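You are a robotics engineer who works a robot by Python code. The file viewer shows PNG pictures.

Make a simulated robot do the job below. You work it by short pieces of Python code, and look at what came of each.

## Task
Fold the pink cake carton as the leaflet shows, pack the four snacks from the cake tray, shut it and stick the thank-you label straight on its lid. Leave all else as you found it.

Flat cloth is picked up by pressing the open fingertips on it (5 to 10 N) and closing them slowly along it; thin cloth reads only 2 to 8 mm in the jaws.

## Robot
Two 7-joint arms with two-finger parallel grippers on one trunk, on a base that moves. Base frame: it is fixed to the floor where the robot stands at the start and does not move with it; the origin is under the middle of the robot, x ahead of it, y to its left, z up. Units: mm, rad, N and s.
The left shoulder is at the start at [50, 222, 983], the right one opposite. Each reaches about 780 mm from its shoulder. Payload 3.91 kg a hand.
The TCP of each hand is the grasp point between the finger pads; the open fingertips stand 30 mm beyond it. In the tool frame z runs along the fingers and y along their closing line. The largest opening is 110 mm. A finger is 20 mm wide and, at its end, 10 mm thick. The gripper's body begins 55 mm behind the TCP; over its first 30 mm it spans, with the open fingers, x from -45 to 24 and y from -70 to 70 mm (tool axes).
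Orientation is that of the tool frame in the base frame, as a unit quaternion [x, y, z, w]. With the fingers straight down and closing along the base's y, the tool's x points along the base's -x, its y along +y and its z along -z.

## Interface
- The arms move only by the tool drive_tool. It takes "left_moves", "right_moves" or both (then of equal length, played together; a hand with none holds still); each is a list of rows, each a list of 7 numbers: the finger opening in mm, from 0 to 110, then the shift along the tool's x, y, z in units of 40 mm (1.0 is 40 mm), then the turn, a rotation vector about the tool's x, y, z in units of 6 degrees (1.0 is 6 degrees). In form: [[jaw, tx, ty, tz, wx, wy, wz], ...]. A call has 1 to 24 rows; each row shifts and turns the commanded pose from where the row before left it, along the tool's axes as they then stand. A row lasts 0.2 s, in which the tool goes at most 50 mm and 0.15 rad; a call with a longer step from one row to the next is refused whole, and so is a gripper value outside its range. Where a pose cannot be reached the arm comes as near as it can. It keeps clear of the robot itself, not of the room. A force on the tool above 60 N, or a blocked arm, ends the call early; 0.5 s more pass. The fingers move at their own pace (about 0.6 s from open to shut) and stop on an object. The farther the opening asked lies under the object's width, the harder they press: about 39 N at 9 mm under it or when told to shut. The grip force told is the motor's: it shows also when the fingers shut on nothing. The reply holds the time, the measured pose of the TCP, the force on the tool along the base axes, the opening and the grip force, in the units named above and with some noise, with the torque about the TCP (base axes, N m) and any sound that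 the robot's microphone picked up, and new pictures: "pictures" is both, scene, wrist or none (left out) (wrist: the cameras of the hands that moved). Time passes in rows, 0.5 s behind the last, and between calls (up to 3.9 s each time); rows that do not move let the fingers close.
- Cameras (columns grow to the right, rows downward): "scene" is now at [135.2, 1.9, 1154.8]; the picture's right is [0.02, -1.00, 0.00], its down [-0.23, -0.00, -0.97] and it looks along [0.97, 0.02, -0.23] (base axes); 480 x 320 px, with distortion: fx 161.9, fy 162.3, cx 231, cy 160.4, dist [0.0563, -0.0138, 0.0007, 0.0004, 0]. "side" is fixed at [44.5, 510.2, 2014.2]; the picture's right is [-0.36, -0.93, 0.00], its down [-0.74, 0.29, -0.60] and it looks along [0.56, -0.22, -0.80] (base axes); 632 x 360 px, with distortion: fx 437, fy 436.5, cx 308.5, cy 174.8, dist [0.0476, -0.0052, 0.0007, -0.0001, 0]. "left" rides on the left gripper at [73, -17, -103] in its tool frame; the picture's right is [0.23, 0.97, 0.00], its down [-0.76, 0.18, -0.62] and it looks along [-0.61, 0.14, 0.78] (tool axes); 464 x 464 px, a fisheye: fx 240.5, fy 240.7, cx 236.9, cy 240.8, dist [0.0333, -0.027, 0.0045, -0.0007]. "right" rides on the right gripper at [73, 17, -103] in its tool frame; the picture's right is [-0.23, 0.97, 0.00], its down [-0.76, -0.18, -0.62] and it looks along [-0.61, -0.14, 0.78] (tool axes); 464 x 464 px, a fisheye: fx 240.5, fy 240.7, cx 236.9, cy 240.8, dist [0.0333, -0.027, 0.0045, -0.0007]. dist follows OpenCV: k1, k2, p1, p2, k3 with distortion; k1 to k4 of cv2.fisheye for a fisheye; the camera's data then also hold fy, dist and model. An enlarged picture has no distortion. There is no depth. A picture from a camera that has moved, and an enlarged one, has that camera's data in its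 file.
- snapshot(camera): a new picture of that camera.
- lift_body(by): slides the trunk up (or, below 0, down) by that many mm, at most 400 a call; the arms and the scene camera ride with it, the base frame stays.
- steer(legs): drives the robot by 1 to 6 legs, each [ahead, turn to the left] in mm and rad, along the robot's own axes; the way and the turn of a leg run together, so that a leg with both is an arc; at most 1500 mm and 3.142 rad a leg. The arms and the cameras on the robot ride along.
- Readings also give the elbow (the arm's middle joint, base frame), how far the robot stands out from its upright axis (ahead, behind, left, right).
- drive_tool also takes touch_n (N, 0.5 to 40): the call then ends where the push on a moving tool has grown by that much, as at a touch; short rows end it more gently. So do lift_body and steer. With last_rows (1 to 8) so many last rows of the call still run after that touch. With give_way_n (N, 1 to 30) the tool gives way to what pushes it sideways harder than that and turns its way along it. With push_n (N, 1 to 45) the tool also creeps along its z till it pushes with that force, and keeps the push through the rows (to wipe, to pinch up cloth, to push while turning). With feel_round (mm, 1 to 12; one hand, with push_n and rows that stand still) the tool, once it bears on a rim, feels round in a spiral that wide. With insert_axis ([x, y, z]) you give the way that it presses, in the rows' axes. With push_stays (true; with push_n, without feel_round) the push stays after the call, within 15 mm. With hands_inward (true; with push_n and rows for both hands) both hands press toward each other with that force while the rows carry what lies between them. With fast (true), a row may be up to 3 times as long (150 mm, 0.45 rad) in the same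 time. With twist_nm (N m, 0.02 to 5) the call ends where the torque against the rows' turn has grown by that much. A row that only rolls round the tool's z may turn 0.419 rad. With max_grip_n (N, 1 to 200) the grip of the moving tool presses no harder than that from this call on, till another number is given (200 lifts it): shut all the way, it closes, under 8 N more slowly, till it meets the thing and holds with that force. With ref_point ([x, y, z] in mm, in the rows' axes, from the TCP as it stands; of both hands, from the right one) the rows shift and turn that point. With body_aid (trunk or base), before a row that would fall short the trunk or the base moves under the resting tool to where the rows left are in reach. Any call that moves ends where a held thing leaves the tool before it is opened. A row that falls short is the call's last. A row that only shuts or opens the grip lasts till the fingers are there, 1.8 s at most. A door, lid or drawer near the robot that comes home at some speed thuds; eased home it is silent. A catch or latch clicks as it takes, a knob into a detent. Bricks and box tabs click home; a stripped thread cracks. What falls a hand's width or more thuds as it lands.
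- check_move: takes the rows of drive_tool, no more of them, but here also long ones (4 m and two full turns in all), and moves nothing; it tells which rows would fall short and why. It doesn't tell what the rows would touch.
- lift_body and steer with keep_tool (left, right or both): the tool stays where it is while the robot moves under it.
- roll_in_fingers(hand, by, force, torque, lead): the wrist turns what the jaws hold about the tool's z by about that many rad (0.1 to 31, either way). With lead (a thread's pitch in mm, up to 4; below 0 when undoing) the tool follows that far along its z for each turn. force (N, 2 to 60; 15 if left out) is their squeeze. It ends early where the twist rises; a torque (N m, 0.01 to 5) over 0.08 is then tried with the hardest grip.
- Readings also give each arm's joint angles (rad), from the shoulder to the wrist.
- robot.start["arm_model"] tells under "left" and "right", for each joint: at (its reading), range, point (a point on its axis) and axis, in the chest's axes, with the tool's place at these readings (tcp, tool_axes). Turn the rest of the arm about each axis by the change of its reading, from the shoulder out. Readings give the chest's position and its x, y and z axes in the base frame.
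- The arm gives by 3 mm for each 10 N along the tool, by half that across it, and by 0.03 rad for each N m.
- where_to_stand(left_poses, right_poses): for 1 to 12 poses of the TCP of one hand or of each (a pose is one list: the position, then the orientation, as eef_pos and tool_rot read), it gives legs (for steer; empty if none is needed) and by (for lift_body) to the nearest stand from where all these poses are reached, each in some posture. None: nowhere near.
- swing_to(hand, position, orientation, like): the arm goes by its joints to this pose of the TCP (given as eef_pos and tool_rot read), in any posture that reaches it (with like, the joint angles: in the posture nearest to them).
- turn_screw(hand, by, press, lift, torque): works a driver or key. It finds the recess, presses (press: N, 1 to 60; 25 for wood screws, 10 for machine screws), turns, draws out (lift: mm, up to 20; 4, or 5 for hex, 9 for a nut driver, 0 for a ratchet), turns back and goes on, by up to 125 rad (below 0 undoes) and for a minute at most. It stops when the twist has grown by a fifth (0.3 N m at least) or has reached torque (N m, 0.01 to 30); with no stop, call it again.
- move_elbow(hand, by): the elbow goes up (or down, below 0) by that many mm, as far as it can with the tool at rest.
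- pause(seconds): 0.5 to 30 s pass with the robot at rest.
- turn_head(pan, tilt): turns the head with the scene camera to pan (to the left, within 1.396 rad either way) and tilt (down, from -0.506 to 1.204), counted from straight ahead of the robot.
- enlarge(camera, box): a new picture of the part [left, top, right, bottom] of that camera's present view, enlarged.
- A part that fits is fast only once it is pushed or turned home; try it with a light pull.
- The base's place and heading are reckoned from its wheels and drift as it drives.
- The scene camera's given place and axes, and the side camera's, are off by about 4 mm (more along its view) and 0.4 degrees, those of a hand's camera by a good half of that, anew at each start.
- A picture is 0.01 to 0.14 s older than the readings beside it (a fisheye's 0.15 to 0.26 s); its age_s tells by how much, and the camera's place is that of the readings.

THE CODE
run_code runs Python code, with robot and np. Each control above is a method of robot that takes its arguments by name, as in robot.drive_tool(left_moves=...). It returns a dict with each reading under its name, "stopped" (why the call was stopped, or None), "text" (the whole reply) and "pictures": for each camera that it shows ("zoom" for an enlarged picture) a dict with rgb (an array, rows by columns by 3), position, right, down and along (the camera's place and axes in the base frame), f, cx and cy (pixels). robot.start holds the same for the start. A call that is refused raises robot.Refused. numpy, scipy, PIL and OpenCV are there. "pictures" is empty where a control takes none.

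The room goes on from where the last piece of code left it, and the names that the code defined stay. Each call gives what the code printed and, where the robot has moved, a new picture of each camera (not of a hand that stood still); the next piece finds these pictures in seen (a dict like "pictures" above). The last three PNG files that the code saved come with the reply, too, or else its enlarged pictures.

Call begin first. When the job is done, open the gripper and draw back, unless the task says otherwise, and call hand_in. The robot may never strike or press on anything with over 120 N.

Request:
begin()

```text
The code runs in /workdir/runs/start0.
time: 0.0
left_eef_pos: [468.9, 289.9, 989.7]
left_tool_rot: [0.0, 1.0, 0.0, 0.0]
left_force: [0.8, 0.1, -1.1]
left_ft_torque: [0.01, 0.02, 0.01]
left_opening: 110.0
left_grip_force: 0.1
left_joint angles: [1.897, 0.84, -1.398, 1.431, 1.745, -2.011, 0.651]
left_elbow: [248.5, 430.8, 1054.7]
right_eef_pos: [374.1, -148.9, 1044.1]
right_tool_rot: [0.0, 1.0, 0.0, 0.0]
right_force: [0.5, -0.5, -0.4]
right_ft_torque: [0.02, -0.04, -0.04]
right_opening: 110.1
right_grip_force: 0.1
right_joint angles: [2.054, 0.641, -1.337, 1.7, -1.075, 2.011, -1.923]
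right_elbow: [268.1, -384.4, 1106.8]
trunk travel left (down, up): [-225.0, 257.0]
robot x, y, heading: [-1.3, -0.3, 0.003]
stands out: [517.0, 293.0, 496.0, 452.0]
chest position: [-0.1, -0.2, 982.4]
chest axes: [[1.0, 0.0, 0.0], [0.0, 1.0, 0.0], [0.0, 0.0, 1.0]]
head pan, tilt: [0.019, 0.232]
at 0 s; pictures: scene, right, left, side
```

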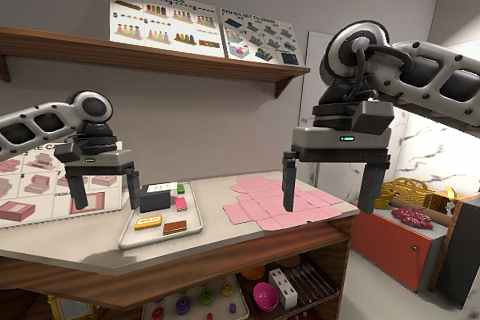

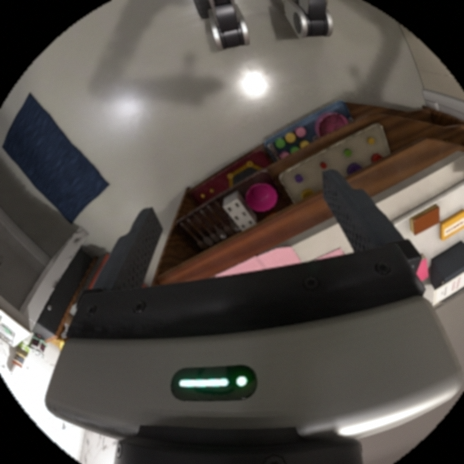

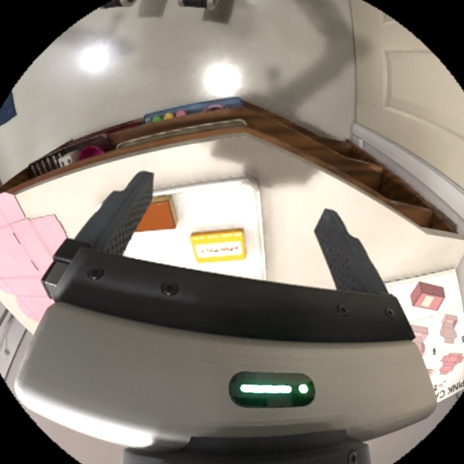

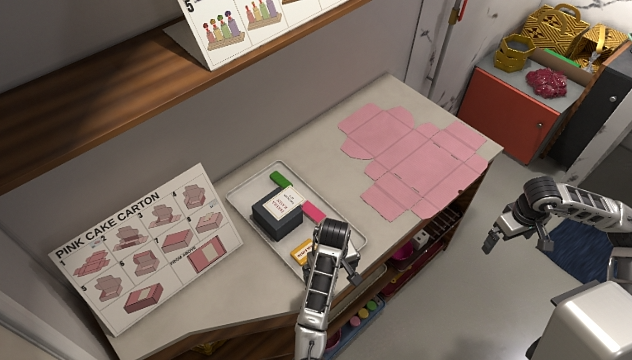

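```python
from PIL import Image
import cv2, time
print(robot.start.keys())
print(robot.start["arm_model"])
def save(p,name):
    Image.fromarray(p['rgb']).save(name)
r=robot.enlarge(camera="side",box=[40,155,250,345]); print(r['text']); z=r['pictures']['zoom']; print({k:v for k,v in z.items() if k!='rgb'}, z['rgb'].shape); save(z,'a.png')
r=robot.enlarge(camera="side",box=[325,85,515,235]); z=r['pictures']['zoom']; save(z,'b.png'); zblank=z
r=robot.enlarge(camera="side",box=[215,150,385,300]); z=r['pictures']['zoom']; save(z,'c.png'); ztray=z
```

```text
dict_keys(['stopped', 'text', 'time', 'left_eef_pos', 'left_tool_rot', 'left_force', 'left_ft_torque', 'left_opening', 'left_grip_force', 'left_joint angles', 'left_elbow', 'right_eef_pos', 'right_tool_rot', 'right_force', 'right_ft_torque', 'right_opening', 'right_grip_force', 'right_joint angles', 'right_elbow', 'trunk travel left (down, up)', 'robot x, y, heading', 'stands out', 'chest position', 'chest axes', 'head pan, tilt', 'pictures', 'arm_model'])
{'left': {'at': [1.8977, 0.83881, -1.39714, 1.431, 1.74585, -2.0101, 0.65083], 'range': [[-1.15192, 2.96706], [-0.40143, 2.56563], [-2.56563, 2.56563], [0.03491, 2.51327], [-2.86234, 2.86234], [-2.00713, 2.00713], [-3.00197, 3.00197]], 'point': [[50.0, 157.8, 0.0], [50.0, 222.2, 0.0], [106.5, 288.7, 19.2], [251.1, 430.4, 71.8], [328.3, 396.5, 114.1], [469.3, 289.1, 197.4], [469.3, 289.1, 142.4]], 'axis': [[0.0, -1.0, 0.0], [-0.3211, 0.0, 0.947], [-0.633, -0.7438, -0.2146], [0.438, -0.1155, -0.8915], [-0.7203, 0.5483, -0.4249], [-0.6059, -0.7955, 0.0007], [0.0007, 0.0003, 1.0]], 'slides': [False, False, False, False, False, False, False], 'tcp': [469.2, 289.1, 7.4], 'tool_axes': [[-1.0, 0.0001, 0.0007], [0.0001, 1.0, -0.0003], [-0.0007, -0.0003, -1.0]]}, 'right': {'at':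 [2.0546, 0.64141, -1.33622, 1.69995, -1.07495, 2.00992, -1.923], 'range': [[-1.15192, 2.96706], [-0.40143, 2.56563], [-2.56563, 2.56563], [0.03491, 2.51327], [-2.86234, 2.86234], [-2.00713, 2.00713], [-3.00197, 3.00197]], 'point': [[50.0, -157.8, 0.0], [50.0, -222.2, 0.0], [113.3, -275.7, 33.3], [269.2, -384.7, 120.4], [313.1, -316.2, 168.2], [374.3, -149.8, 251.3], [374.3, -149.8, 196.3]], 'axis': [[0.0, -1.0, 0.0], [0.4651, 0.0, -0.8853], [0.7093, -0.5983, 0.3727], [-0.5755, -0.1863, 0.7963], [0.3122, 0.8499, 0.4245], [-0.9386, 0.3449, -0.0002], [0.0, -0.0008, -1.0]], 'slides': [False, False, False, False, False, False, False], 'tcp': [374.3, -149.9, 61.3], 'tool_axes': [[-1.0, 0.0, 0.0], [0.0, 1.0, -0.0008], [0.0, -0.0008, -1.0]]}}
1.89 times; it has an f, cx and cy of its own
{'position': array([  44.5,  510.2, 2014.2]), 'right': array([-0.3602, -0.9329,  0.    ]), 'down': array([-0.7438,  0.2872, -0.6035]), 'along': array([ 0.563 , -0.2174, -0.7973]), 'f': 827.3, 'cx': 617.3, 'cy': 37.5, 'age_s': 0.098} (357, 632, 3)
at 0 s; pictures: a.png, b.png, c.png
```

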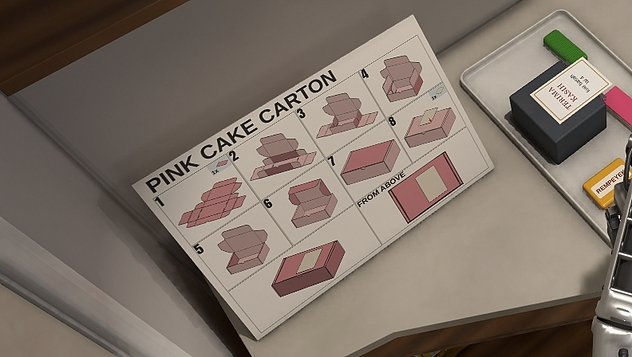

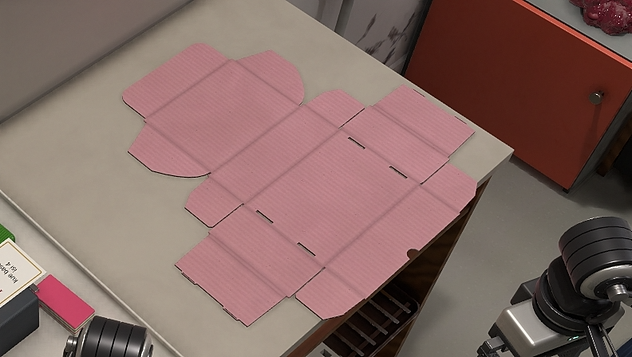

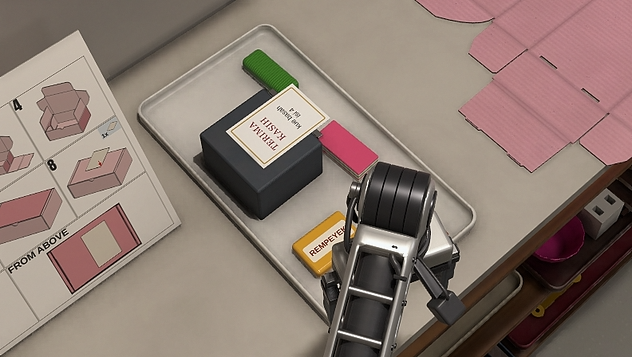

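```python
def zoom(cam,box,name=None,scale=1):
    r=robot.enlarge(camera=cam,box=box); z=r['pictures']['zoom']
    im=Image.fromarray(z['rgb'])
    if scale!=1: im=im.resize((int(im.width*scale),int(im.height*scale)),Image.LANCZOS)
    if name: im.save(name)
    print(r['text'],z['rgb'].shape)
    return z
zoom('side',[60,210,160,290],'a.png',2)
zoom('side',[135,175,235,255],'b.png',2)
zoom('side',[80,250,180,325],'c.png',2)
```

```text
4.48 times; it has an f, cx and cy of its own (357, 632, 3)
4.48 times; it has an f, cx and cy of its own (357, 632, 3)
4.79 times; it has an f, cx and cy of its own (357, 632, 3)
at 0 s; pictures: a.png, b.png, c.png
```

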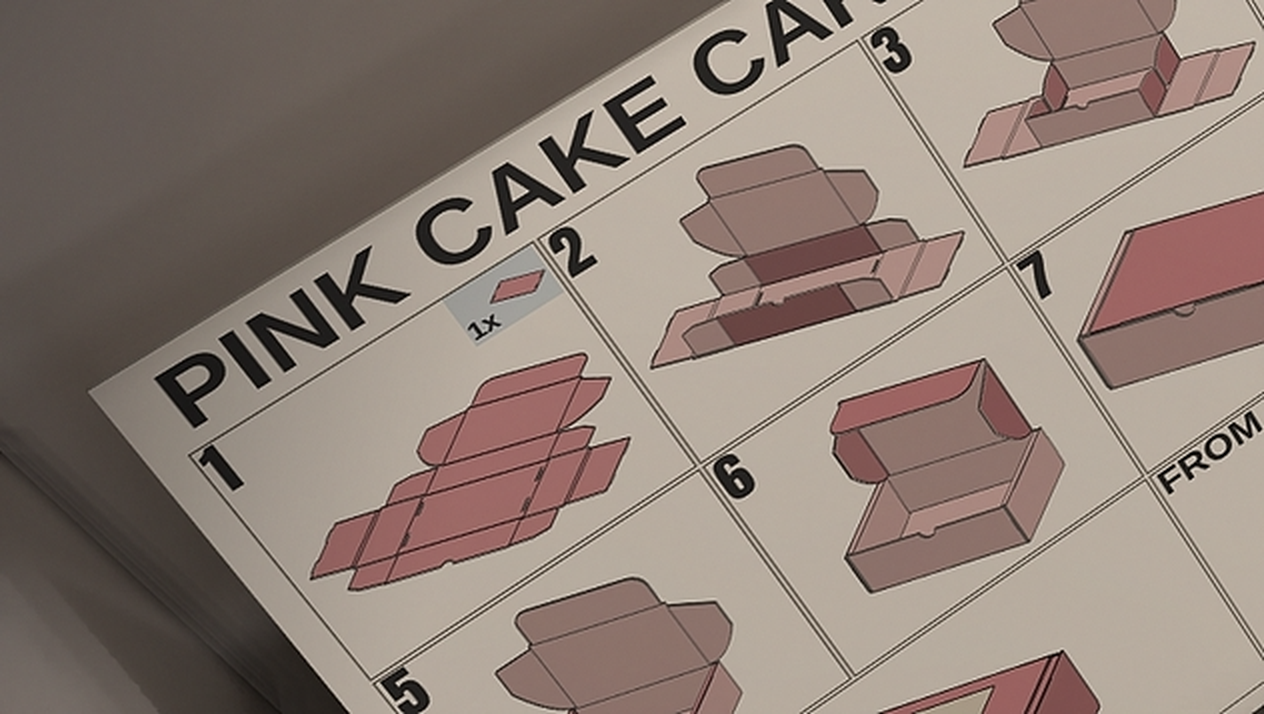

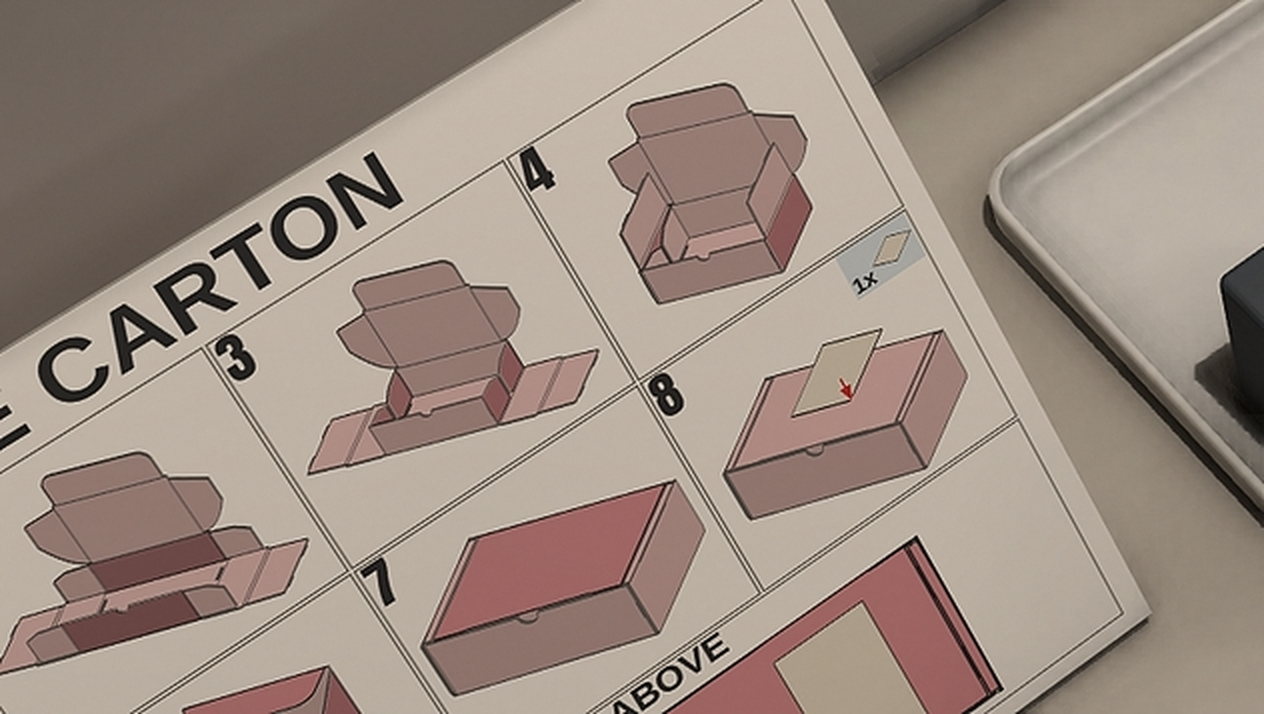

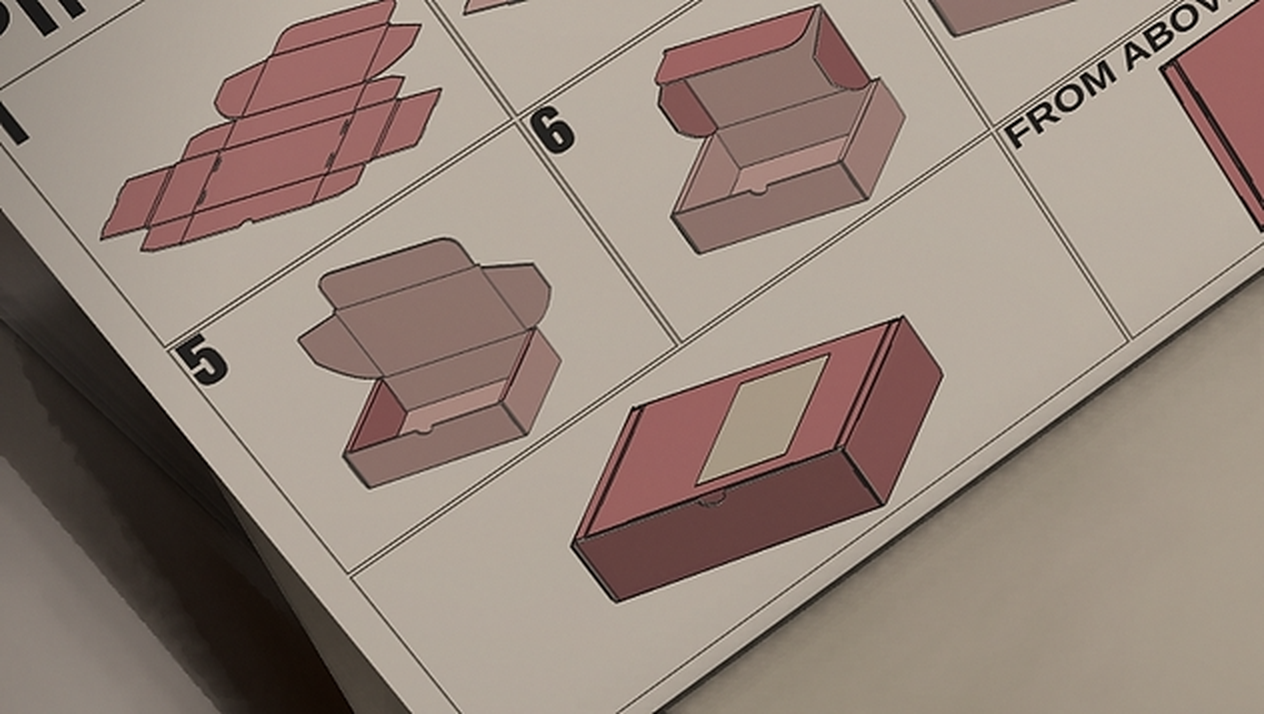

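```python
zoom('side',[150,225,250,290],'a.png',2)
zoom('scene',[110,160,370,270],'b.png',2)
zoom('scene',[0,130,140,230],'c.png',2)
for k,v in robot.start['pictures'].items(): print(k,{a:b for a,b in v.items() if a!='rgb'})
```

```text
5.51 times; it has an f, cx and cy of its own (357, 632, 3)
1.90 times; it has an f, cx and cy of its own (320, 480, 3)
3.28 times; it has an f, cx and cy of its own (320, 480, 3)
scene {'position': array([ 135.2,    1.9, 1154.8]), 'right': array([ 0.0198, -0.9998,  0.    ]), 'down': array([-0.2296, -0.0046, -0.9733]), 'along': array([ 0.9731,  0.0193, -0.2297]), 'f': 161.9, 'cx': 231.0, 'cy': 160.4, 'fy': 162.3, 'dist': array([ 0.0563, -0.0138,  0.0007,  0.0004,  0.    ]), 'model': 'radial', 'age_s': 0.09}
right {'position': array([ 300.8, -133.4, 1148.6]), 'right': array([ 0.2278,  0.9738, -0.001 ]), 'down': array([ 0.7607, -0.1773,  0.6243]), 'along': array([ 0.6078, -0.143 , -0.7812]), 'f': 240.5, 'cx': 236.9, 'cy': 240.8, 'fy': 240.7, 'dist': array([ 0.0333, -0.027 ,  0.0045, -0.0007]), 'model': 'fisheye', 'age_s': 0.168}
left {'position': array([ 396.5,  272.1, 1094. ]), 'right': array([-0.2264,  0.9741, -0.0011]), 'down': array([0.7615, 0.1777, 0.6234]), 'along': array([ 0.6073,  0.1402, -0.7819]), 'f': 240.5, 'cx': 236.9, 'cy': 240.8, 'fy': 240.7, 'dist': array([ 0.0333, -0.027 ,  0.0045, -0.0007]), 'model': 'fisheye', 'age_s': 0.193}
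side {'position': array([  44.5,  510.2, 2014.2]), 'right': array([-0.3602, -0.9329,  0.    ]), 'down': array([-0.7438,  0.2872, -0.6035]), 'along': array([ 0.563 , -0.2174, -0.7973]), 'f': 437.0, 'cx': 308.5, 'cy': 174.8, 'fy': 436.5, 'dist': array([ 0.0476, -0.0052,  0.0007, -0.0001,  0.    ]), 'model': 'radial', 'age_s': 0.098}
at 0 s; pictures: a.png, b.png, c.png
```

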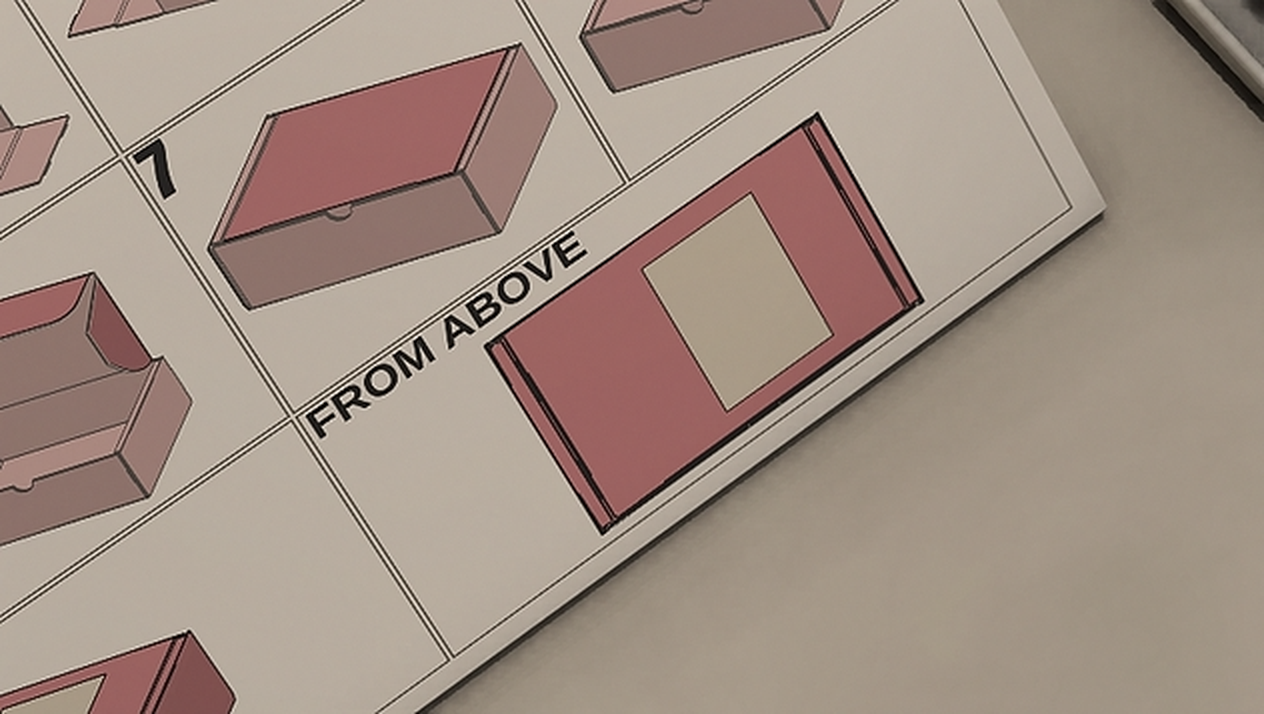

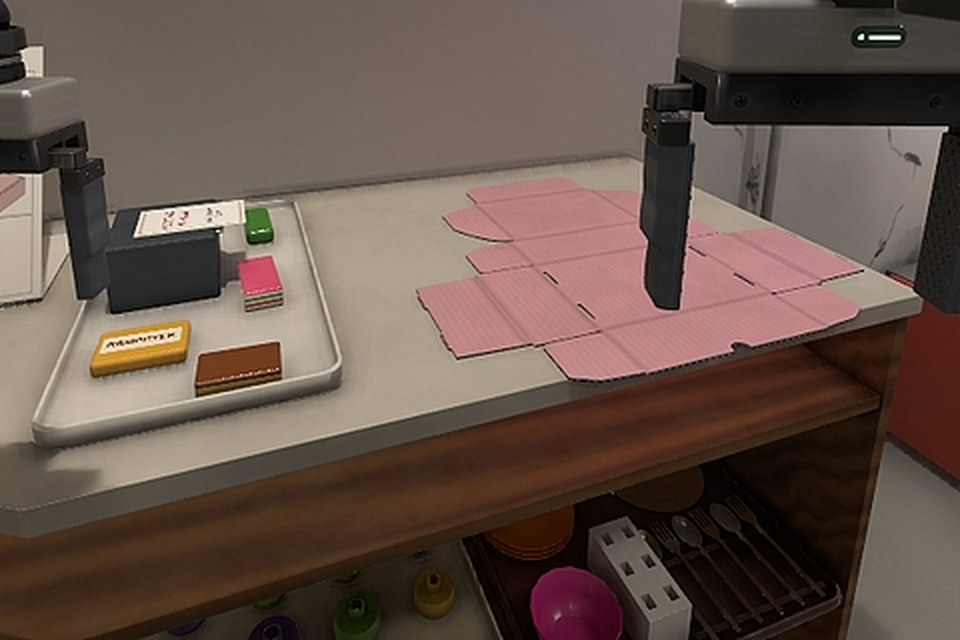

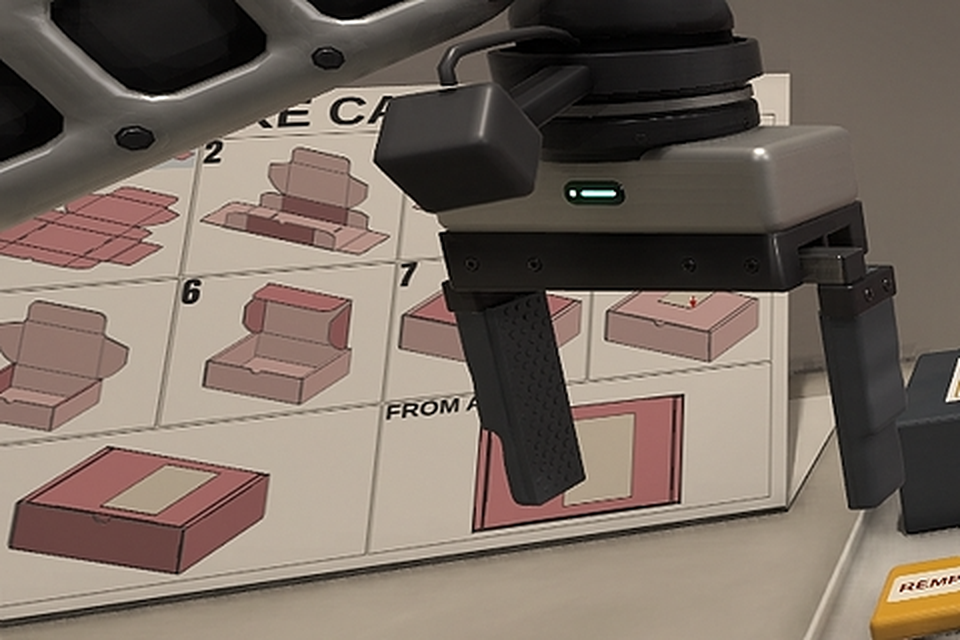

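```python
from scipy.spatial.transform import Rotation as Rot
np.set_printoptions(precision=2,suppress=True,linewidth=150)
def camR(p):
    R=np.stack([p['right'],p['down'],p['along']],1).astype(float)
    u,_,vt=np.linalg.svd(R); return u@vt
def K(p): return np.array([[p['f'],0,p['cx']],[0,p.get('fy',p['f']),p['cy']],[0,0,1.]])
def ray(p,u,v):
    pt=np.array([[[u,v]]],float)
    m=p.get('model')
    if m=='fisheye': n=cv2.fisheye.undistortPoints(pt,K(p),np.array(p['dist'],float))[0,0]
    elif m=='radial': n=cv2.undistortPoints(pt,K(p),np.array(p['dist'],float))[0,0]
    else: n=np.array([(u-p['cx'])/p['f'],(v-p['cy'])/p.get('fy',p['f'])])
    d=camR(p)@np.array([n[0],n[1],1]); return np.array(p['position'],float),d/np.linalg.norm(d)
def proj(p,X):
    X=np.asarray(X,float); sh=X.shape[:-1]
    c=(X.reshape(-1,3)-p['position'])@camR(p)
    m=p.get('model')
    if m=='fisheye':
        r=np.hypot(c[:,0],c[:,1]); th=np.arctan2(r,c[:,2]); k=p['dist']
        td=th*(1+k[0]*th**2+k[1]*th**4+k[2]*th**6+k[3]*th**8)
        x=c[:,0]/(r+1e-9)*td; y=c[:,1]/(r+1e-9)*td
    else:
        x=c[:,0]/c[:,2]; y=c[:,1]/c[:,2]
        if m=='radial':
            k1,k2,p1,p2,k3=p['dist']; r2=x*x+y*y; g=1+k1*r2+k2*r2**2+k3*r2**3
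            x,y=x*g+2*p1*x*y+p2*(r2+2*x*x), y*g+p1*(r2+2*y*y)+2*p2*x*y
    return np.stack([x*p['f']+p['cx'],y*p.get('fy',p['f'])+p['cy']],-1).reshape(sh+(2,))
def onz(p,u,v,z):
    o,d=ray(p,u,v); return o+d*(z-o[2])/d[2]
def tri(*rs):
    A=np.zeros((3,3)); b=np.zeros(3)
    for o,d in rs:
        M=np.eye(3)-np.outer(d,d); A+=M; b+=M@o
    X=np.linalg.solve(A,b)
    return X,[round(float(np.linalg.norm(np.cross(X-o,d))),1) for o,d in rs]
zs=zoom('scene',[110,160,370,270])
for (a,b) in [((246,326),(457/2,357/2)),((175,266),(417/2,290/2)),((475,133),(863/2,270/2)),((513,150),(921/2,297/2)),((411,254),(740/2,344/2)),((306,249),(588/2,311/2)),((265,217),(550/2,277/2))]:
    print(tri(ray(zblank,*a),ray(zs,*b)))
```

```text
1.90 times; it has an f, cx and cy of its own (320, 480, 3)
(array([625.04,   6.66, 815.44]), [3.5, 3.5])
(array([749.3 ,  52.03, 812.41]), [4.2, 4.2])
(array([ 800.77, -470.38,  818.95]), [3.0, 3.0])
(array([ 757.34, -509.68,  809.51]), [4.8, 4.8])
(array([ 639.33, -253.98,  825.1 ]), [0.1, 0.1])
(array([ 704.3 , -127.91,  817.47]), [1.8, 1.8])
(array([774.07, -99.51, 818.76]), [1.1, 1.1])
at 0 s; pictures: 011_zoom.png
```

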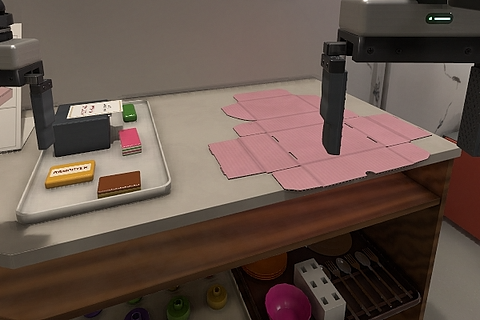

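```python
def rect(p,org,ex,ey,xr,yr,s=2.0,grid=20,name=None,lab=2):
    # picture: right = ex, up = ey
    xs=np.arange(xr[0],xr[1],1/s); ys=np.arange(yr[1],yr[0],-1/s)
    Xg,Yg=np.meshgrid(xs,ys)
    P=np.array(org,float)+Xg[...,None]*np.array(ex,float)+Yg[...,None]*np.array(ey,float)
    uv=proj(p,P).astype(np.float32)
    im=cv2.remap(p['rgb'],uv[...,0],uv[...,1],cv2.INTER_CUBIC)
    if grid:
        ov=im.copy()
        for x in np.arange(np.ceil(xr[0]/grid)*grid,xr[1],grid):
            c=int(round((x-xr[0])*s)); cv2.line(ov,(c,0),(c,im.shape[0]),(0,255,255),1)
        for y in np.arange(np.ceil(yr[0]/grid)*grid,yr[1],grid):
            c=int(round((yr[1]-y)*s)); cv2.line(ov,(0,c),(im.shape[1],c),(0,255,255),1)
        im=cv2.addWeighted(ov,0.25,im,0.75,0)
        for x in np.arange(np.ceil(xr[0]/grid/lab)*grid*lab,xr[1],grid*lab):
            cv2.putText(im,str(int(x)),(int((x-xr[0])*s)-10,12),0,0.4,(255,255,0),1)
        for y in np.arange(np.ceil(yr[0]/grid/lab)*grid*lab,yr[1],grid*lab):
            cv2.putText(im,str(int(y)),(2,int((yr[1]-y)*s)+4),0,0.4,(255,255,0),1)
    if name: Image.fromarray(im).save(name)
    return im
rect(robot.start['pictures']['side'],[0,0,815],[0,-1,0],[1,0,0],(-800,600),(300,1300),1.0,50,'a.png');
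rect(zblank,[0,0,817],[0,-1,0],[1,0,0],(-80,560),(540,1160),2.0,20,'b.png');
```

```text
at 0 s; pictures: a.png, b.png
```

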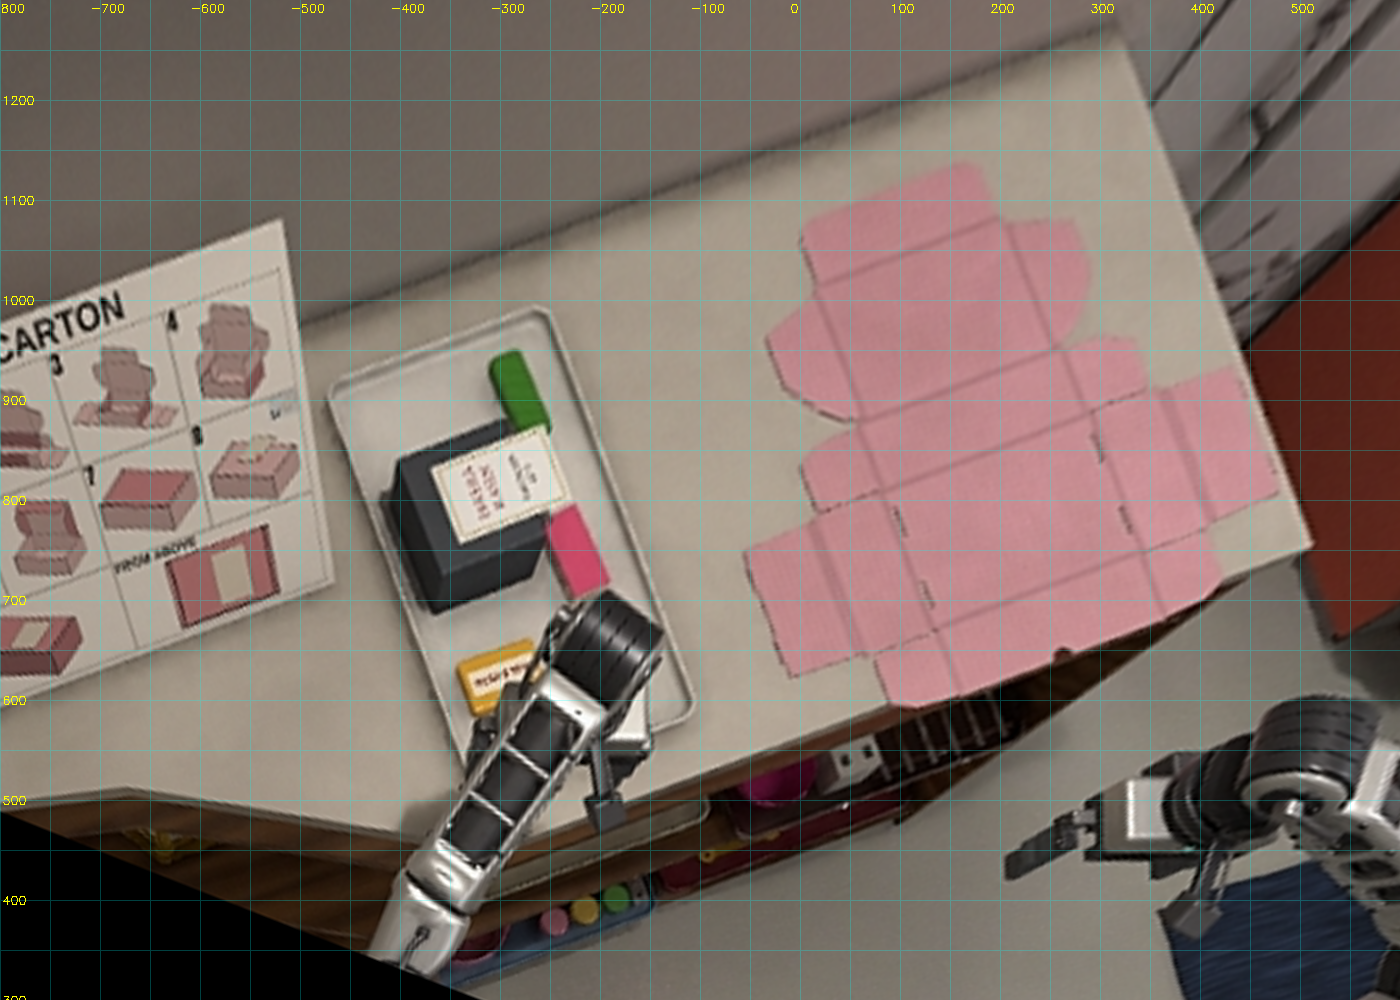

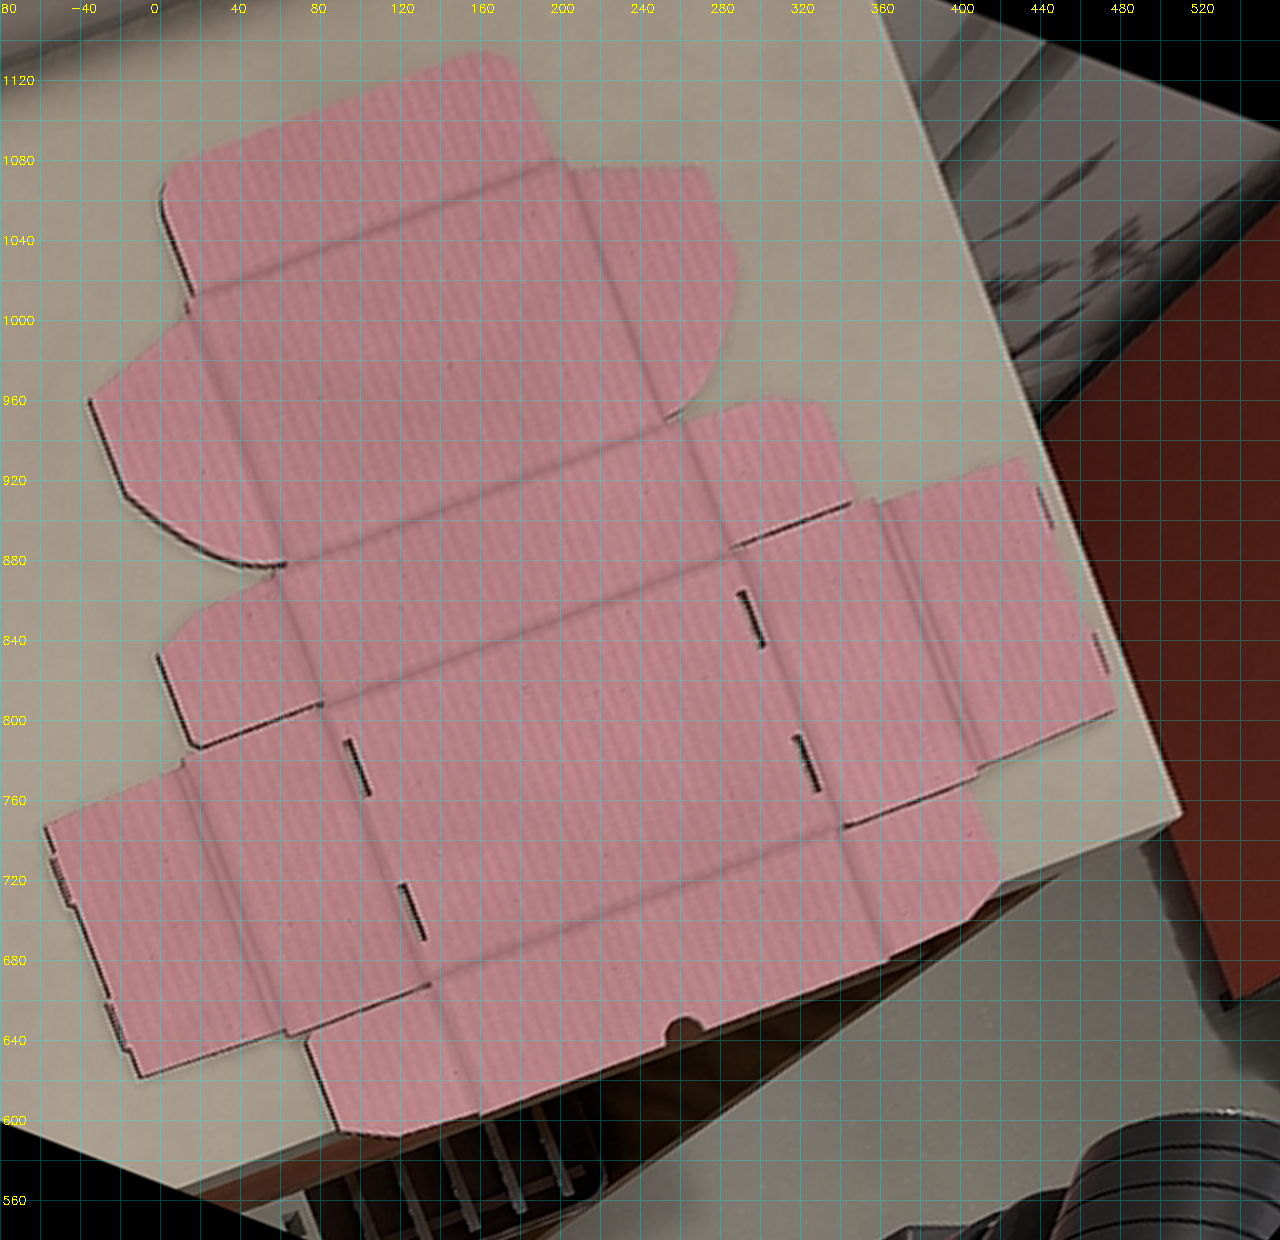

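```python
ang=np.radians(20.9)
EV=np.array([np.cos(ang),np.sin(ang),0]); EU=np.array([np.sin(ang),-np.cos(ang),0]); EZ=np.array([0,0,1.])
ORG=np.array([776.75,-211,817.])
def zoom_at(cam,p0,X,half_w):
    c=proj(p0,X); h,w=p0['rgb'].shape[:2]; hh=half_w*h/w
    box=[c[0]-half_w,c[1]-hh,c[0]+half_w,c[1]+hh]
    box=[int(round(max(box[0],0))),int(round(max(box[1],0))),int(round(min(box[2],w))),int(round(min(box[3],h)))]
    return robot.enlarge(camera=cam,box=box)['pictures']['zoom']
SIDE=robot.start['pictures']['side']
def mosaic(zl,org,ex,ey,xr,yr,s,grid=10,name=None,lab=2):
    xs=np.arange(xr[0],xr[1],1/s); ys=np.arange(yr[1],yr[0],-1/s)
    Xg,Yg=np.meshgrid(xs,ys)
    P=np.array(org,float)+Xg[...,None]*ex+Yg[...,None]*ey
    best=np.full(Xg.shape,-1e9); out=np.zeros(Xg.shape+(3,),np.uint8)
    for p in zl:
        uv=proj(p,P); h,w=p['rgb'].shape[:2]
        m=np.minimum(np.minimum(uv[...,0],w-uv[...,0]),np.minimum(uv[...,1],h-uv[...,1]))
        im=rect(p,org,ex,ey,xr,yr,s,grid,None,lab)
        k=m>best; out[k]=im[k]; best[k]=m[k]
    if name: Image.fromarray(out).save(name)
    return out
zl=[zoom_at('side',SIDE,ORG+u*EU+v*EV,55) for u,v in [(-150,-60),(150,-60),(0,-60),(-120,100),(120,100),(0,100),(-80,280),(80,280)]]
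mosaic(zl,ORG,EU,EV,(-290,290),(-170,390),2.5,10,'a.png');
```

```text
at 0 s; pictures: a.png
```

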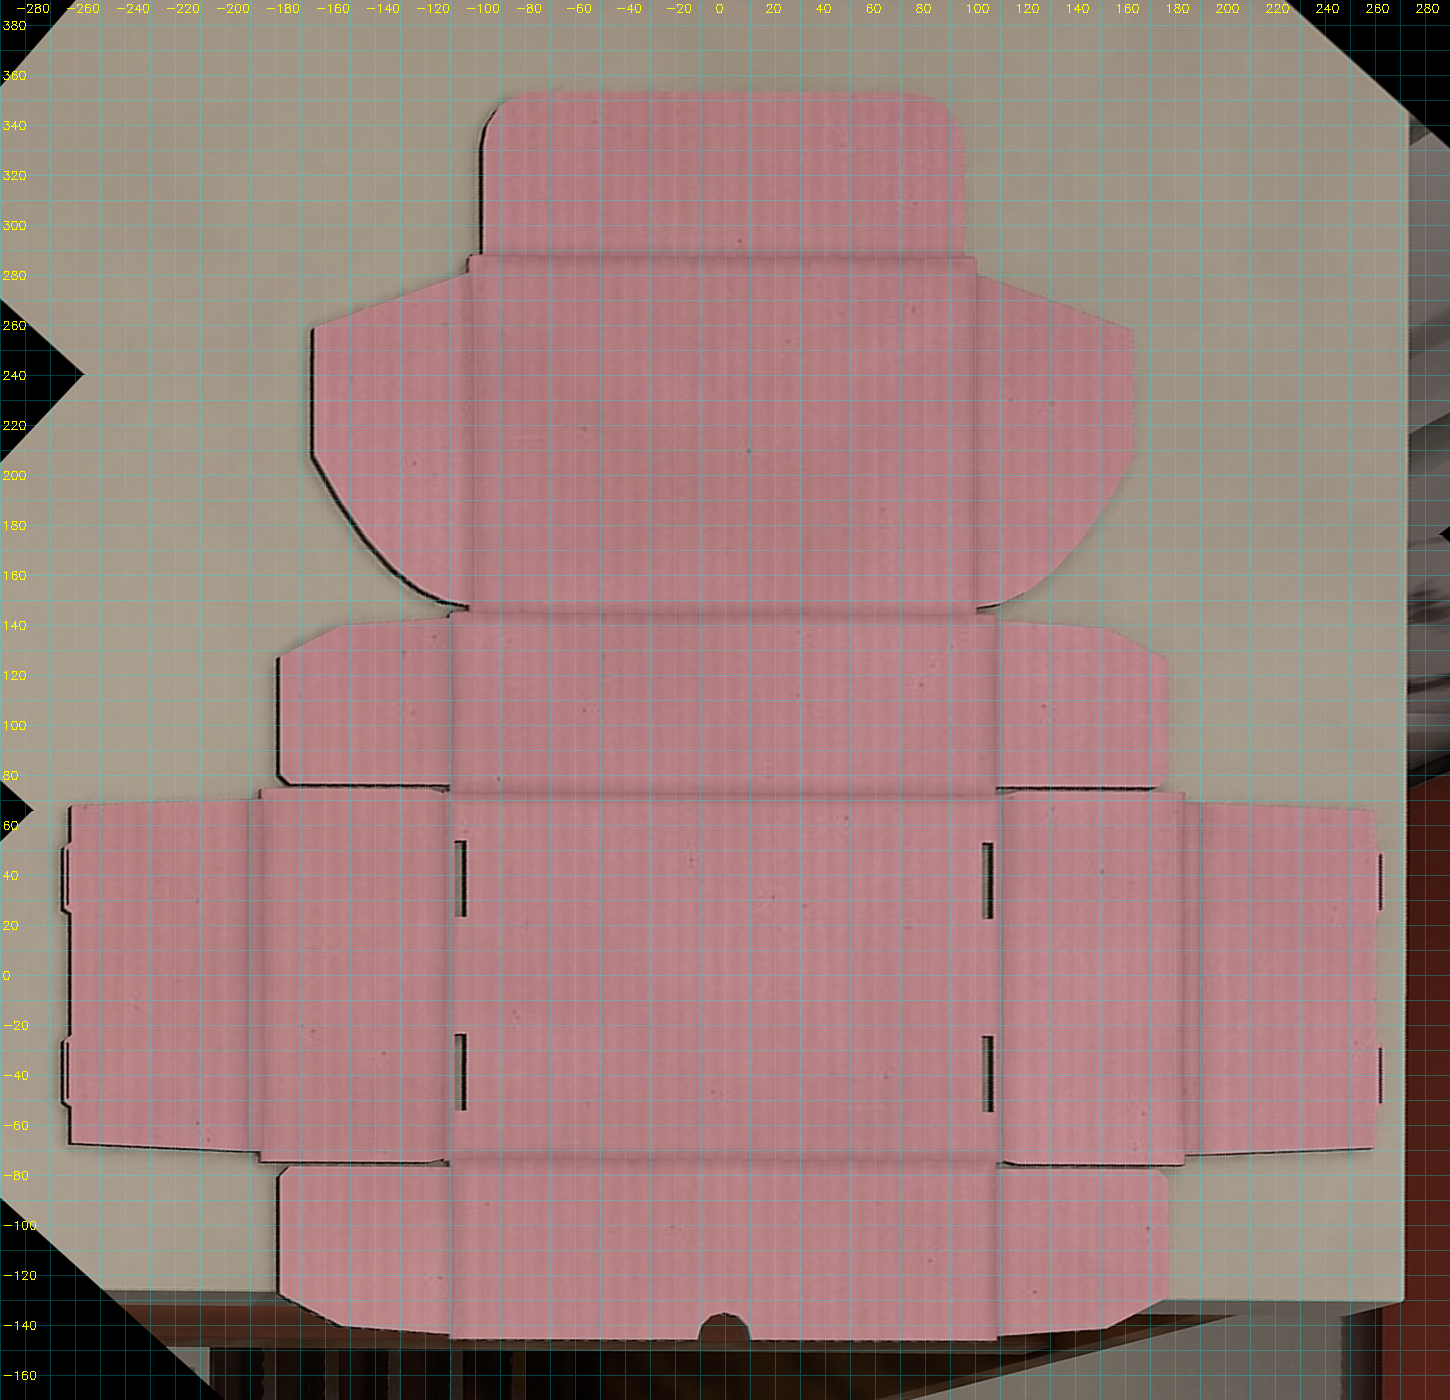

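```python
P0=robot.start['pictures']
def toW(X): 
    d=np.asarray(X,float)-ORG; return np.stack([d@EU,d@EV,d@EZ],-1)
for uv in [(228,45),(313,32)]:
    print(onz(P0['right'],*uv,50),onz(P0['right'],*uv,100))
print(onz(P0['left'],198,8,60))
# shelf front edge: intersect side rays with plane from scene
o1,d1=ray(P0['scene'],309,68); _,d2=ray(P0['scene'],0,27); n=np.cross(d1,d2)
for uv in [(0,195),(185,97),(370,0)]:
    o,d=ray(SIDE,*uv); t=(o1-o)@n/(d@n); print(toW(o+t*d))
print(toW([0,0,0]))
r=robot.turn_head(pan=0,tilt=1.2); save(r['pictures']['scene'],'a.png')
r=robot.turn_head(pan=-1.2,tilt=0.7); save(r['pictures']['scene'],'b.png'); print(r['text'])
```

```text
[ 152.03 -137.04   50.  ] [ 158.8  -136.87  100.  ]
[146.49 226.39  50.  ] [153.51 210.01 100.  ]
[128.81  56.45  60.  ]
[-1032.68   221.1    593.03]
[-682.26  220.22  595.08]
[-157.69  210.74  595.31]
[-474.21 -650.37 -817.  ]
time: 3.5
left_eef_pos: [468.9, 289.8, 989.6]
left_tool_rot: [0.0, 1.0, 0.0, 0.0]
left_force: [0.3, -0.1, -0.7]
left_ft_torque: [0.0, 0.0, -0.02]
left_opening: 110.0
left_grip_force: 0.0
left_joint angles: [1.897, 0.84, -1.398, 1.431, 1.745, -2.011, 0.651]
left_elbow: [248.5, 430.8, 1054.7]
right_eef_pos: [374.1, -148.9, 1044.1]
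right_tool_rot: [0.0, 1.0, 0.0, 0.0]
right_force: [-0.2, 0.6, 0.0]
right_ft_torque: [0.0, 0.01, -0.01]
right_opening: 110.1
right_grip_force: 0.0
right_joint angles: [2.054, 0.641, -1.337, 1.7, -1.075, 2.011, -1.923]
right_elbow: [268.1, -384.4, 1106.8]
trunk travel left (down, up): [-225.0, 257.0]
robot x, y, heading: [-1.3, -0.3, 0.003]
stands out: [517.0, 293.0, 496.0, 452.0]
chest position: [-0.1, -0.2, 982.4]
chest axes: [[1.0, 0.0, 0.0], [0.0, 1.0, 0.0], [0.0, 0.0, 1.0]]
head pan, tilt: [-1.201, 0.702]
at 3 s; pictures: scene, side, a.png, b.png
```

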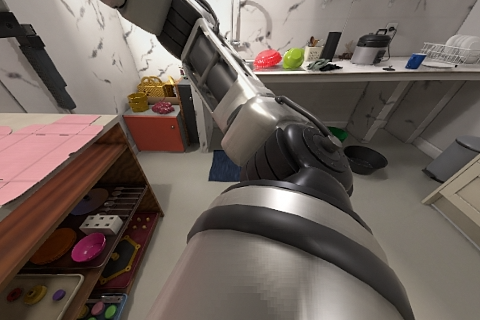

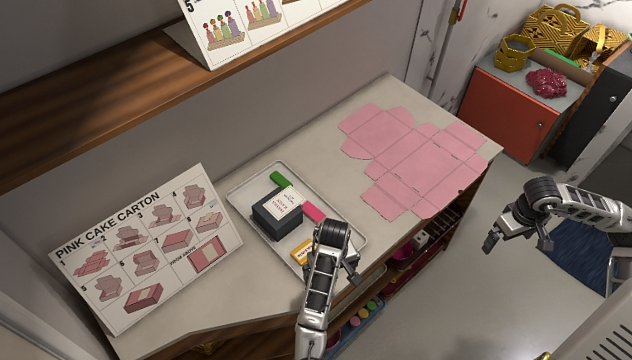

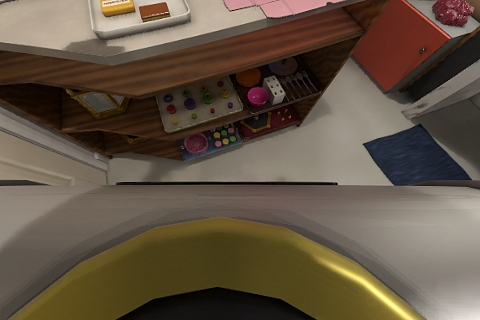

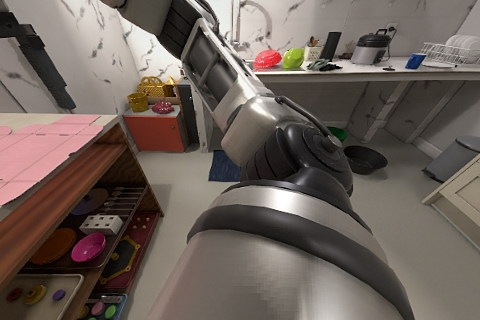

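```python
for uv in [(30,93),(108,185),(72,222),(3,146)]: print('rug',toW(onz(P0['right'],*uv,0)))
zl=[zoom_at('side',SIDE,ORG+u*EU+v*EV,55) for u,v in [(-480,-30),(-480,100),(-480,230)]]
mosaic(zl,ORG,EU,EV,(-680,-300),(-170,330),2.5,10,'a.png');
AM=robot.start['arm_model']
def fk(hand,q,chest=np.zeros(3),CR=np.eye(3)):
    m=AM[hand]; R=np.eye(3); t=np.zeros(3); pts=[]; axs=[]
    for i in range(7):
        p=np.array(m['point'][i]); a=np.array(m['axis'][i]); a=a/np.linalg.norm(a)
        pts.append(R@p+t); axs.append(R@a)
        Ri=Rot.from_rotvec(a*(q[i]-m['at'][i])).as_matrix()
        t=R@(p-Ri@p)+t; R=R@Ri
    tcp=R@np.array(m['tcp'])+t; TR=R@np.array(m['tool_axes']).T
    return CR@tcp+chest, CR@TR, np.array(pts)@CR.T+chest, np.array(axs)@CR.T
for h in ['left','right']:
    print(fk(h,np.zeros(7)))
```

```text
rug [  637.68 -1171.79  -817.  ]
rug [ 652.26 -401.77 -817.  ]
rug [1101.28 -411.33 -817.  ]
rug [ 1101.04 -1178.09  -817.  ]
(array([  50.07,  222.17, -775.58]), array([[-1.,  0.,  0.],
       [ 0.,  1.,  0.],
       [-0.,  0., -1.]]), array([[  50.  ,  157.8 ,    0.  ],
       [  50.  ,  222.2 ,    0.  ],
       [  50.04,  222.26,  -89.35],
       [  70.03,  222.18, -297.57],
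       [  49.95,  222.15, -389.73],
       [  50.04,  222.09, -585.58],
       [  50.07,  222.13, -640.58]]), array([[ 0., -1.,  0.],
       [ 1.,  0.,  0.],
       [ 0.,  0.,  1.],
       [ 0., -1.,  0.],
       [-0.,  0.,  1.],
       [-0., -1.,  0.],
       [-0., -0.,  1.]]))
(array([  50.02, -222.14, -775.6 ]), array([[-1.,  0.,  0.],
       [ 0.,  1.,  0.],
       [-0.,  0., -1.]]), array([[  50.  , -157.8 ,    0.  ],
       [  50.  , -222.2 ,    0.  ],
       [  50.03, -222.27,  -89.32],
       [  70.03, -222.2 , -297.58],
       [  50.02, -222.23, -389.79],
       [  50.05, -222.15, -585.6 ],
       [  50.01, -222.16, -640.6 ]]), array([[ 0., -1.,  0.],
       [-1.,  0.,  0.],
       [-0.,  0., -1.],
       [-0., -1., -0.],
       [ 0.,  0., -1.],
       [-0., -1., -0.],
       [ 0.,  0., -1.]]))
at 3 s; pictures: a.png
```

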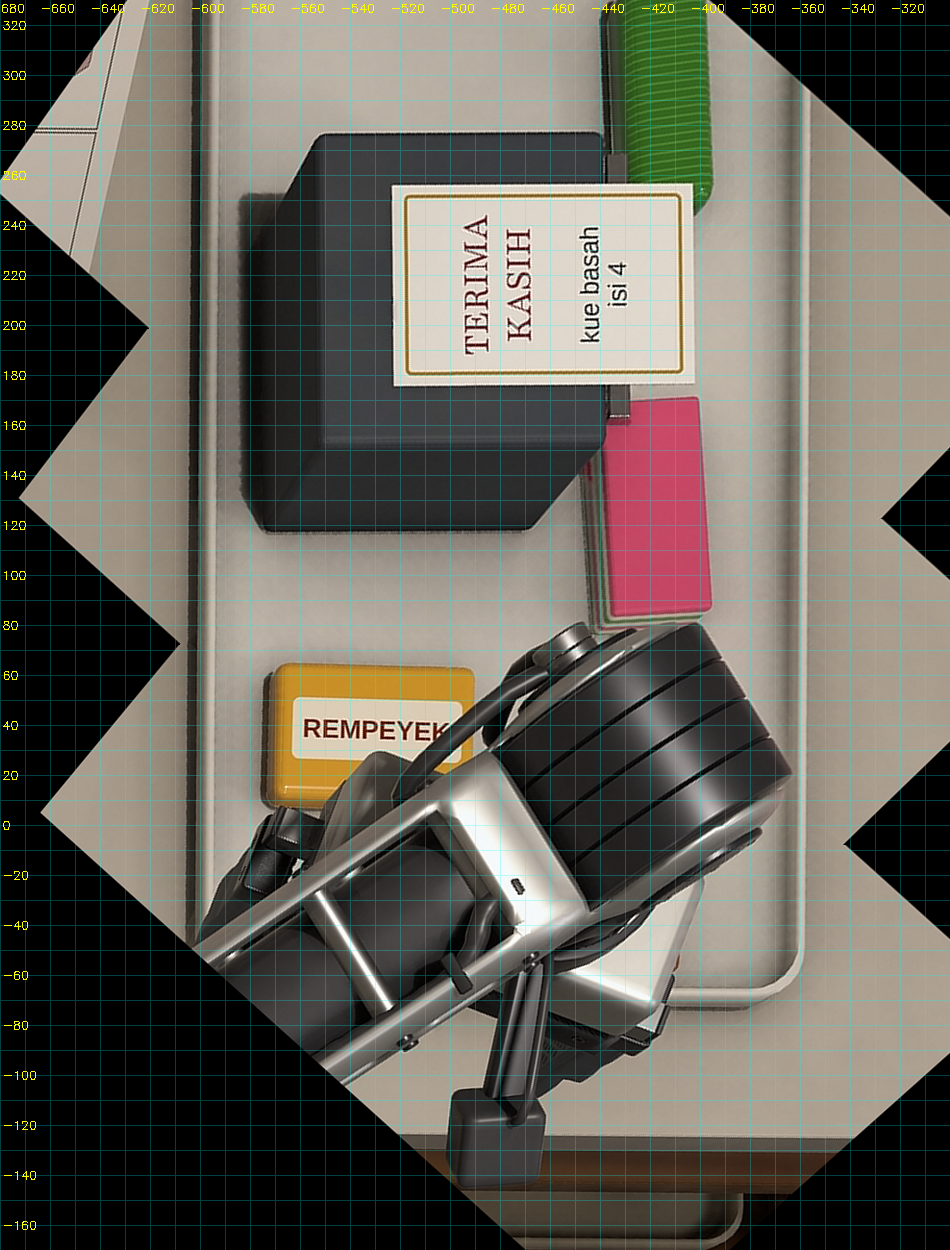

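```python
robot.turn_head(pan=0,tilt=0.6)
r=robot.lift_body(by=110); print(r['stopped'])
tgt=ORG+0*EU-540*EV; x0,y0,h0=r['robot x, y, heading']
d=tgt[:2]-[x0,y0]; a=np.arctan2(d[1],d[0]); print(d,a)
r=robot.steer(legs=[[0,a-h0],[float(np.linalg.norm(d)),0],[0,ang-a]])
print(r['text'])
```

```text
None
[ 273.58 -403.34] -0.9747914386903108
time: 15.9
left_eef_pos: [618.1, 38.5, 1099.0]
left_tool_rot: [-0.181, 0.984, 0.0, 0.0]
left_force: [-0.9, 0.2, -0.4]
left_ft_torque: [-0.03, -0.02, 0.0]
left_opening: 110.0
left_grip_force: 0.1
left_joint angles: [1.897, 0.838, -1.395, 1.429, 1.744, -2.012, 0.651]
left_elbow: [362.0, 94.8, 1166.8]
right_eef_pos: [684.2, -406.0, 1154.5]
right_tool_rot: [-0.181, 0.983, 0.0, 0.0]
right_force: [-0.3, 0.2, 0.0]
right_ft_torque: [-0.02, -0.01, 0.03]
right_opening: 110.1
right_grip_force: 0.1
right_joint angles: [2.056, 0.642, -1.335, 1.7, -1.075, 2.011, -1.923]
right_elbow: [668.7, -662.4, 1214.9]
trunk travel left (down, up): [-335.0, 148.0]
robot x, y, heading: [286.0, -398.3, 0.364]
stands out: [517.0, 293.0, 496.0, 452.0]
chest position: [281.5, -400.2, 1093.1]
chest axes: [[0.9344, 0.3561, 0.0], [-0.3561, 0.9344, 0.0], [0.0, 0.0, 1.0]]
head pan, tilt: [0.0, 0.602]
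at 16 s; pictures: scene, right, left, side
```

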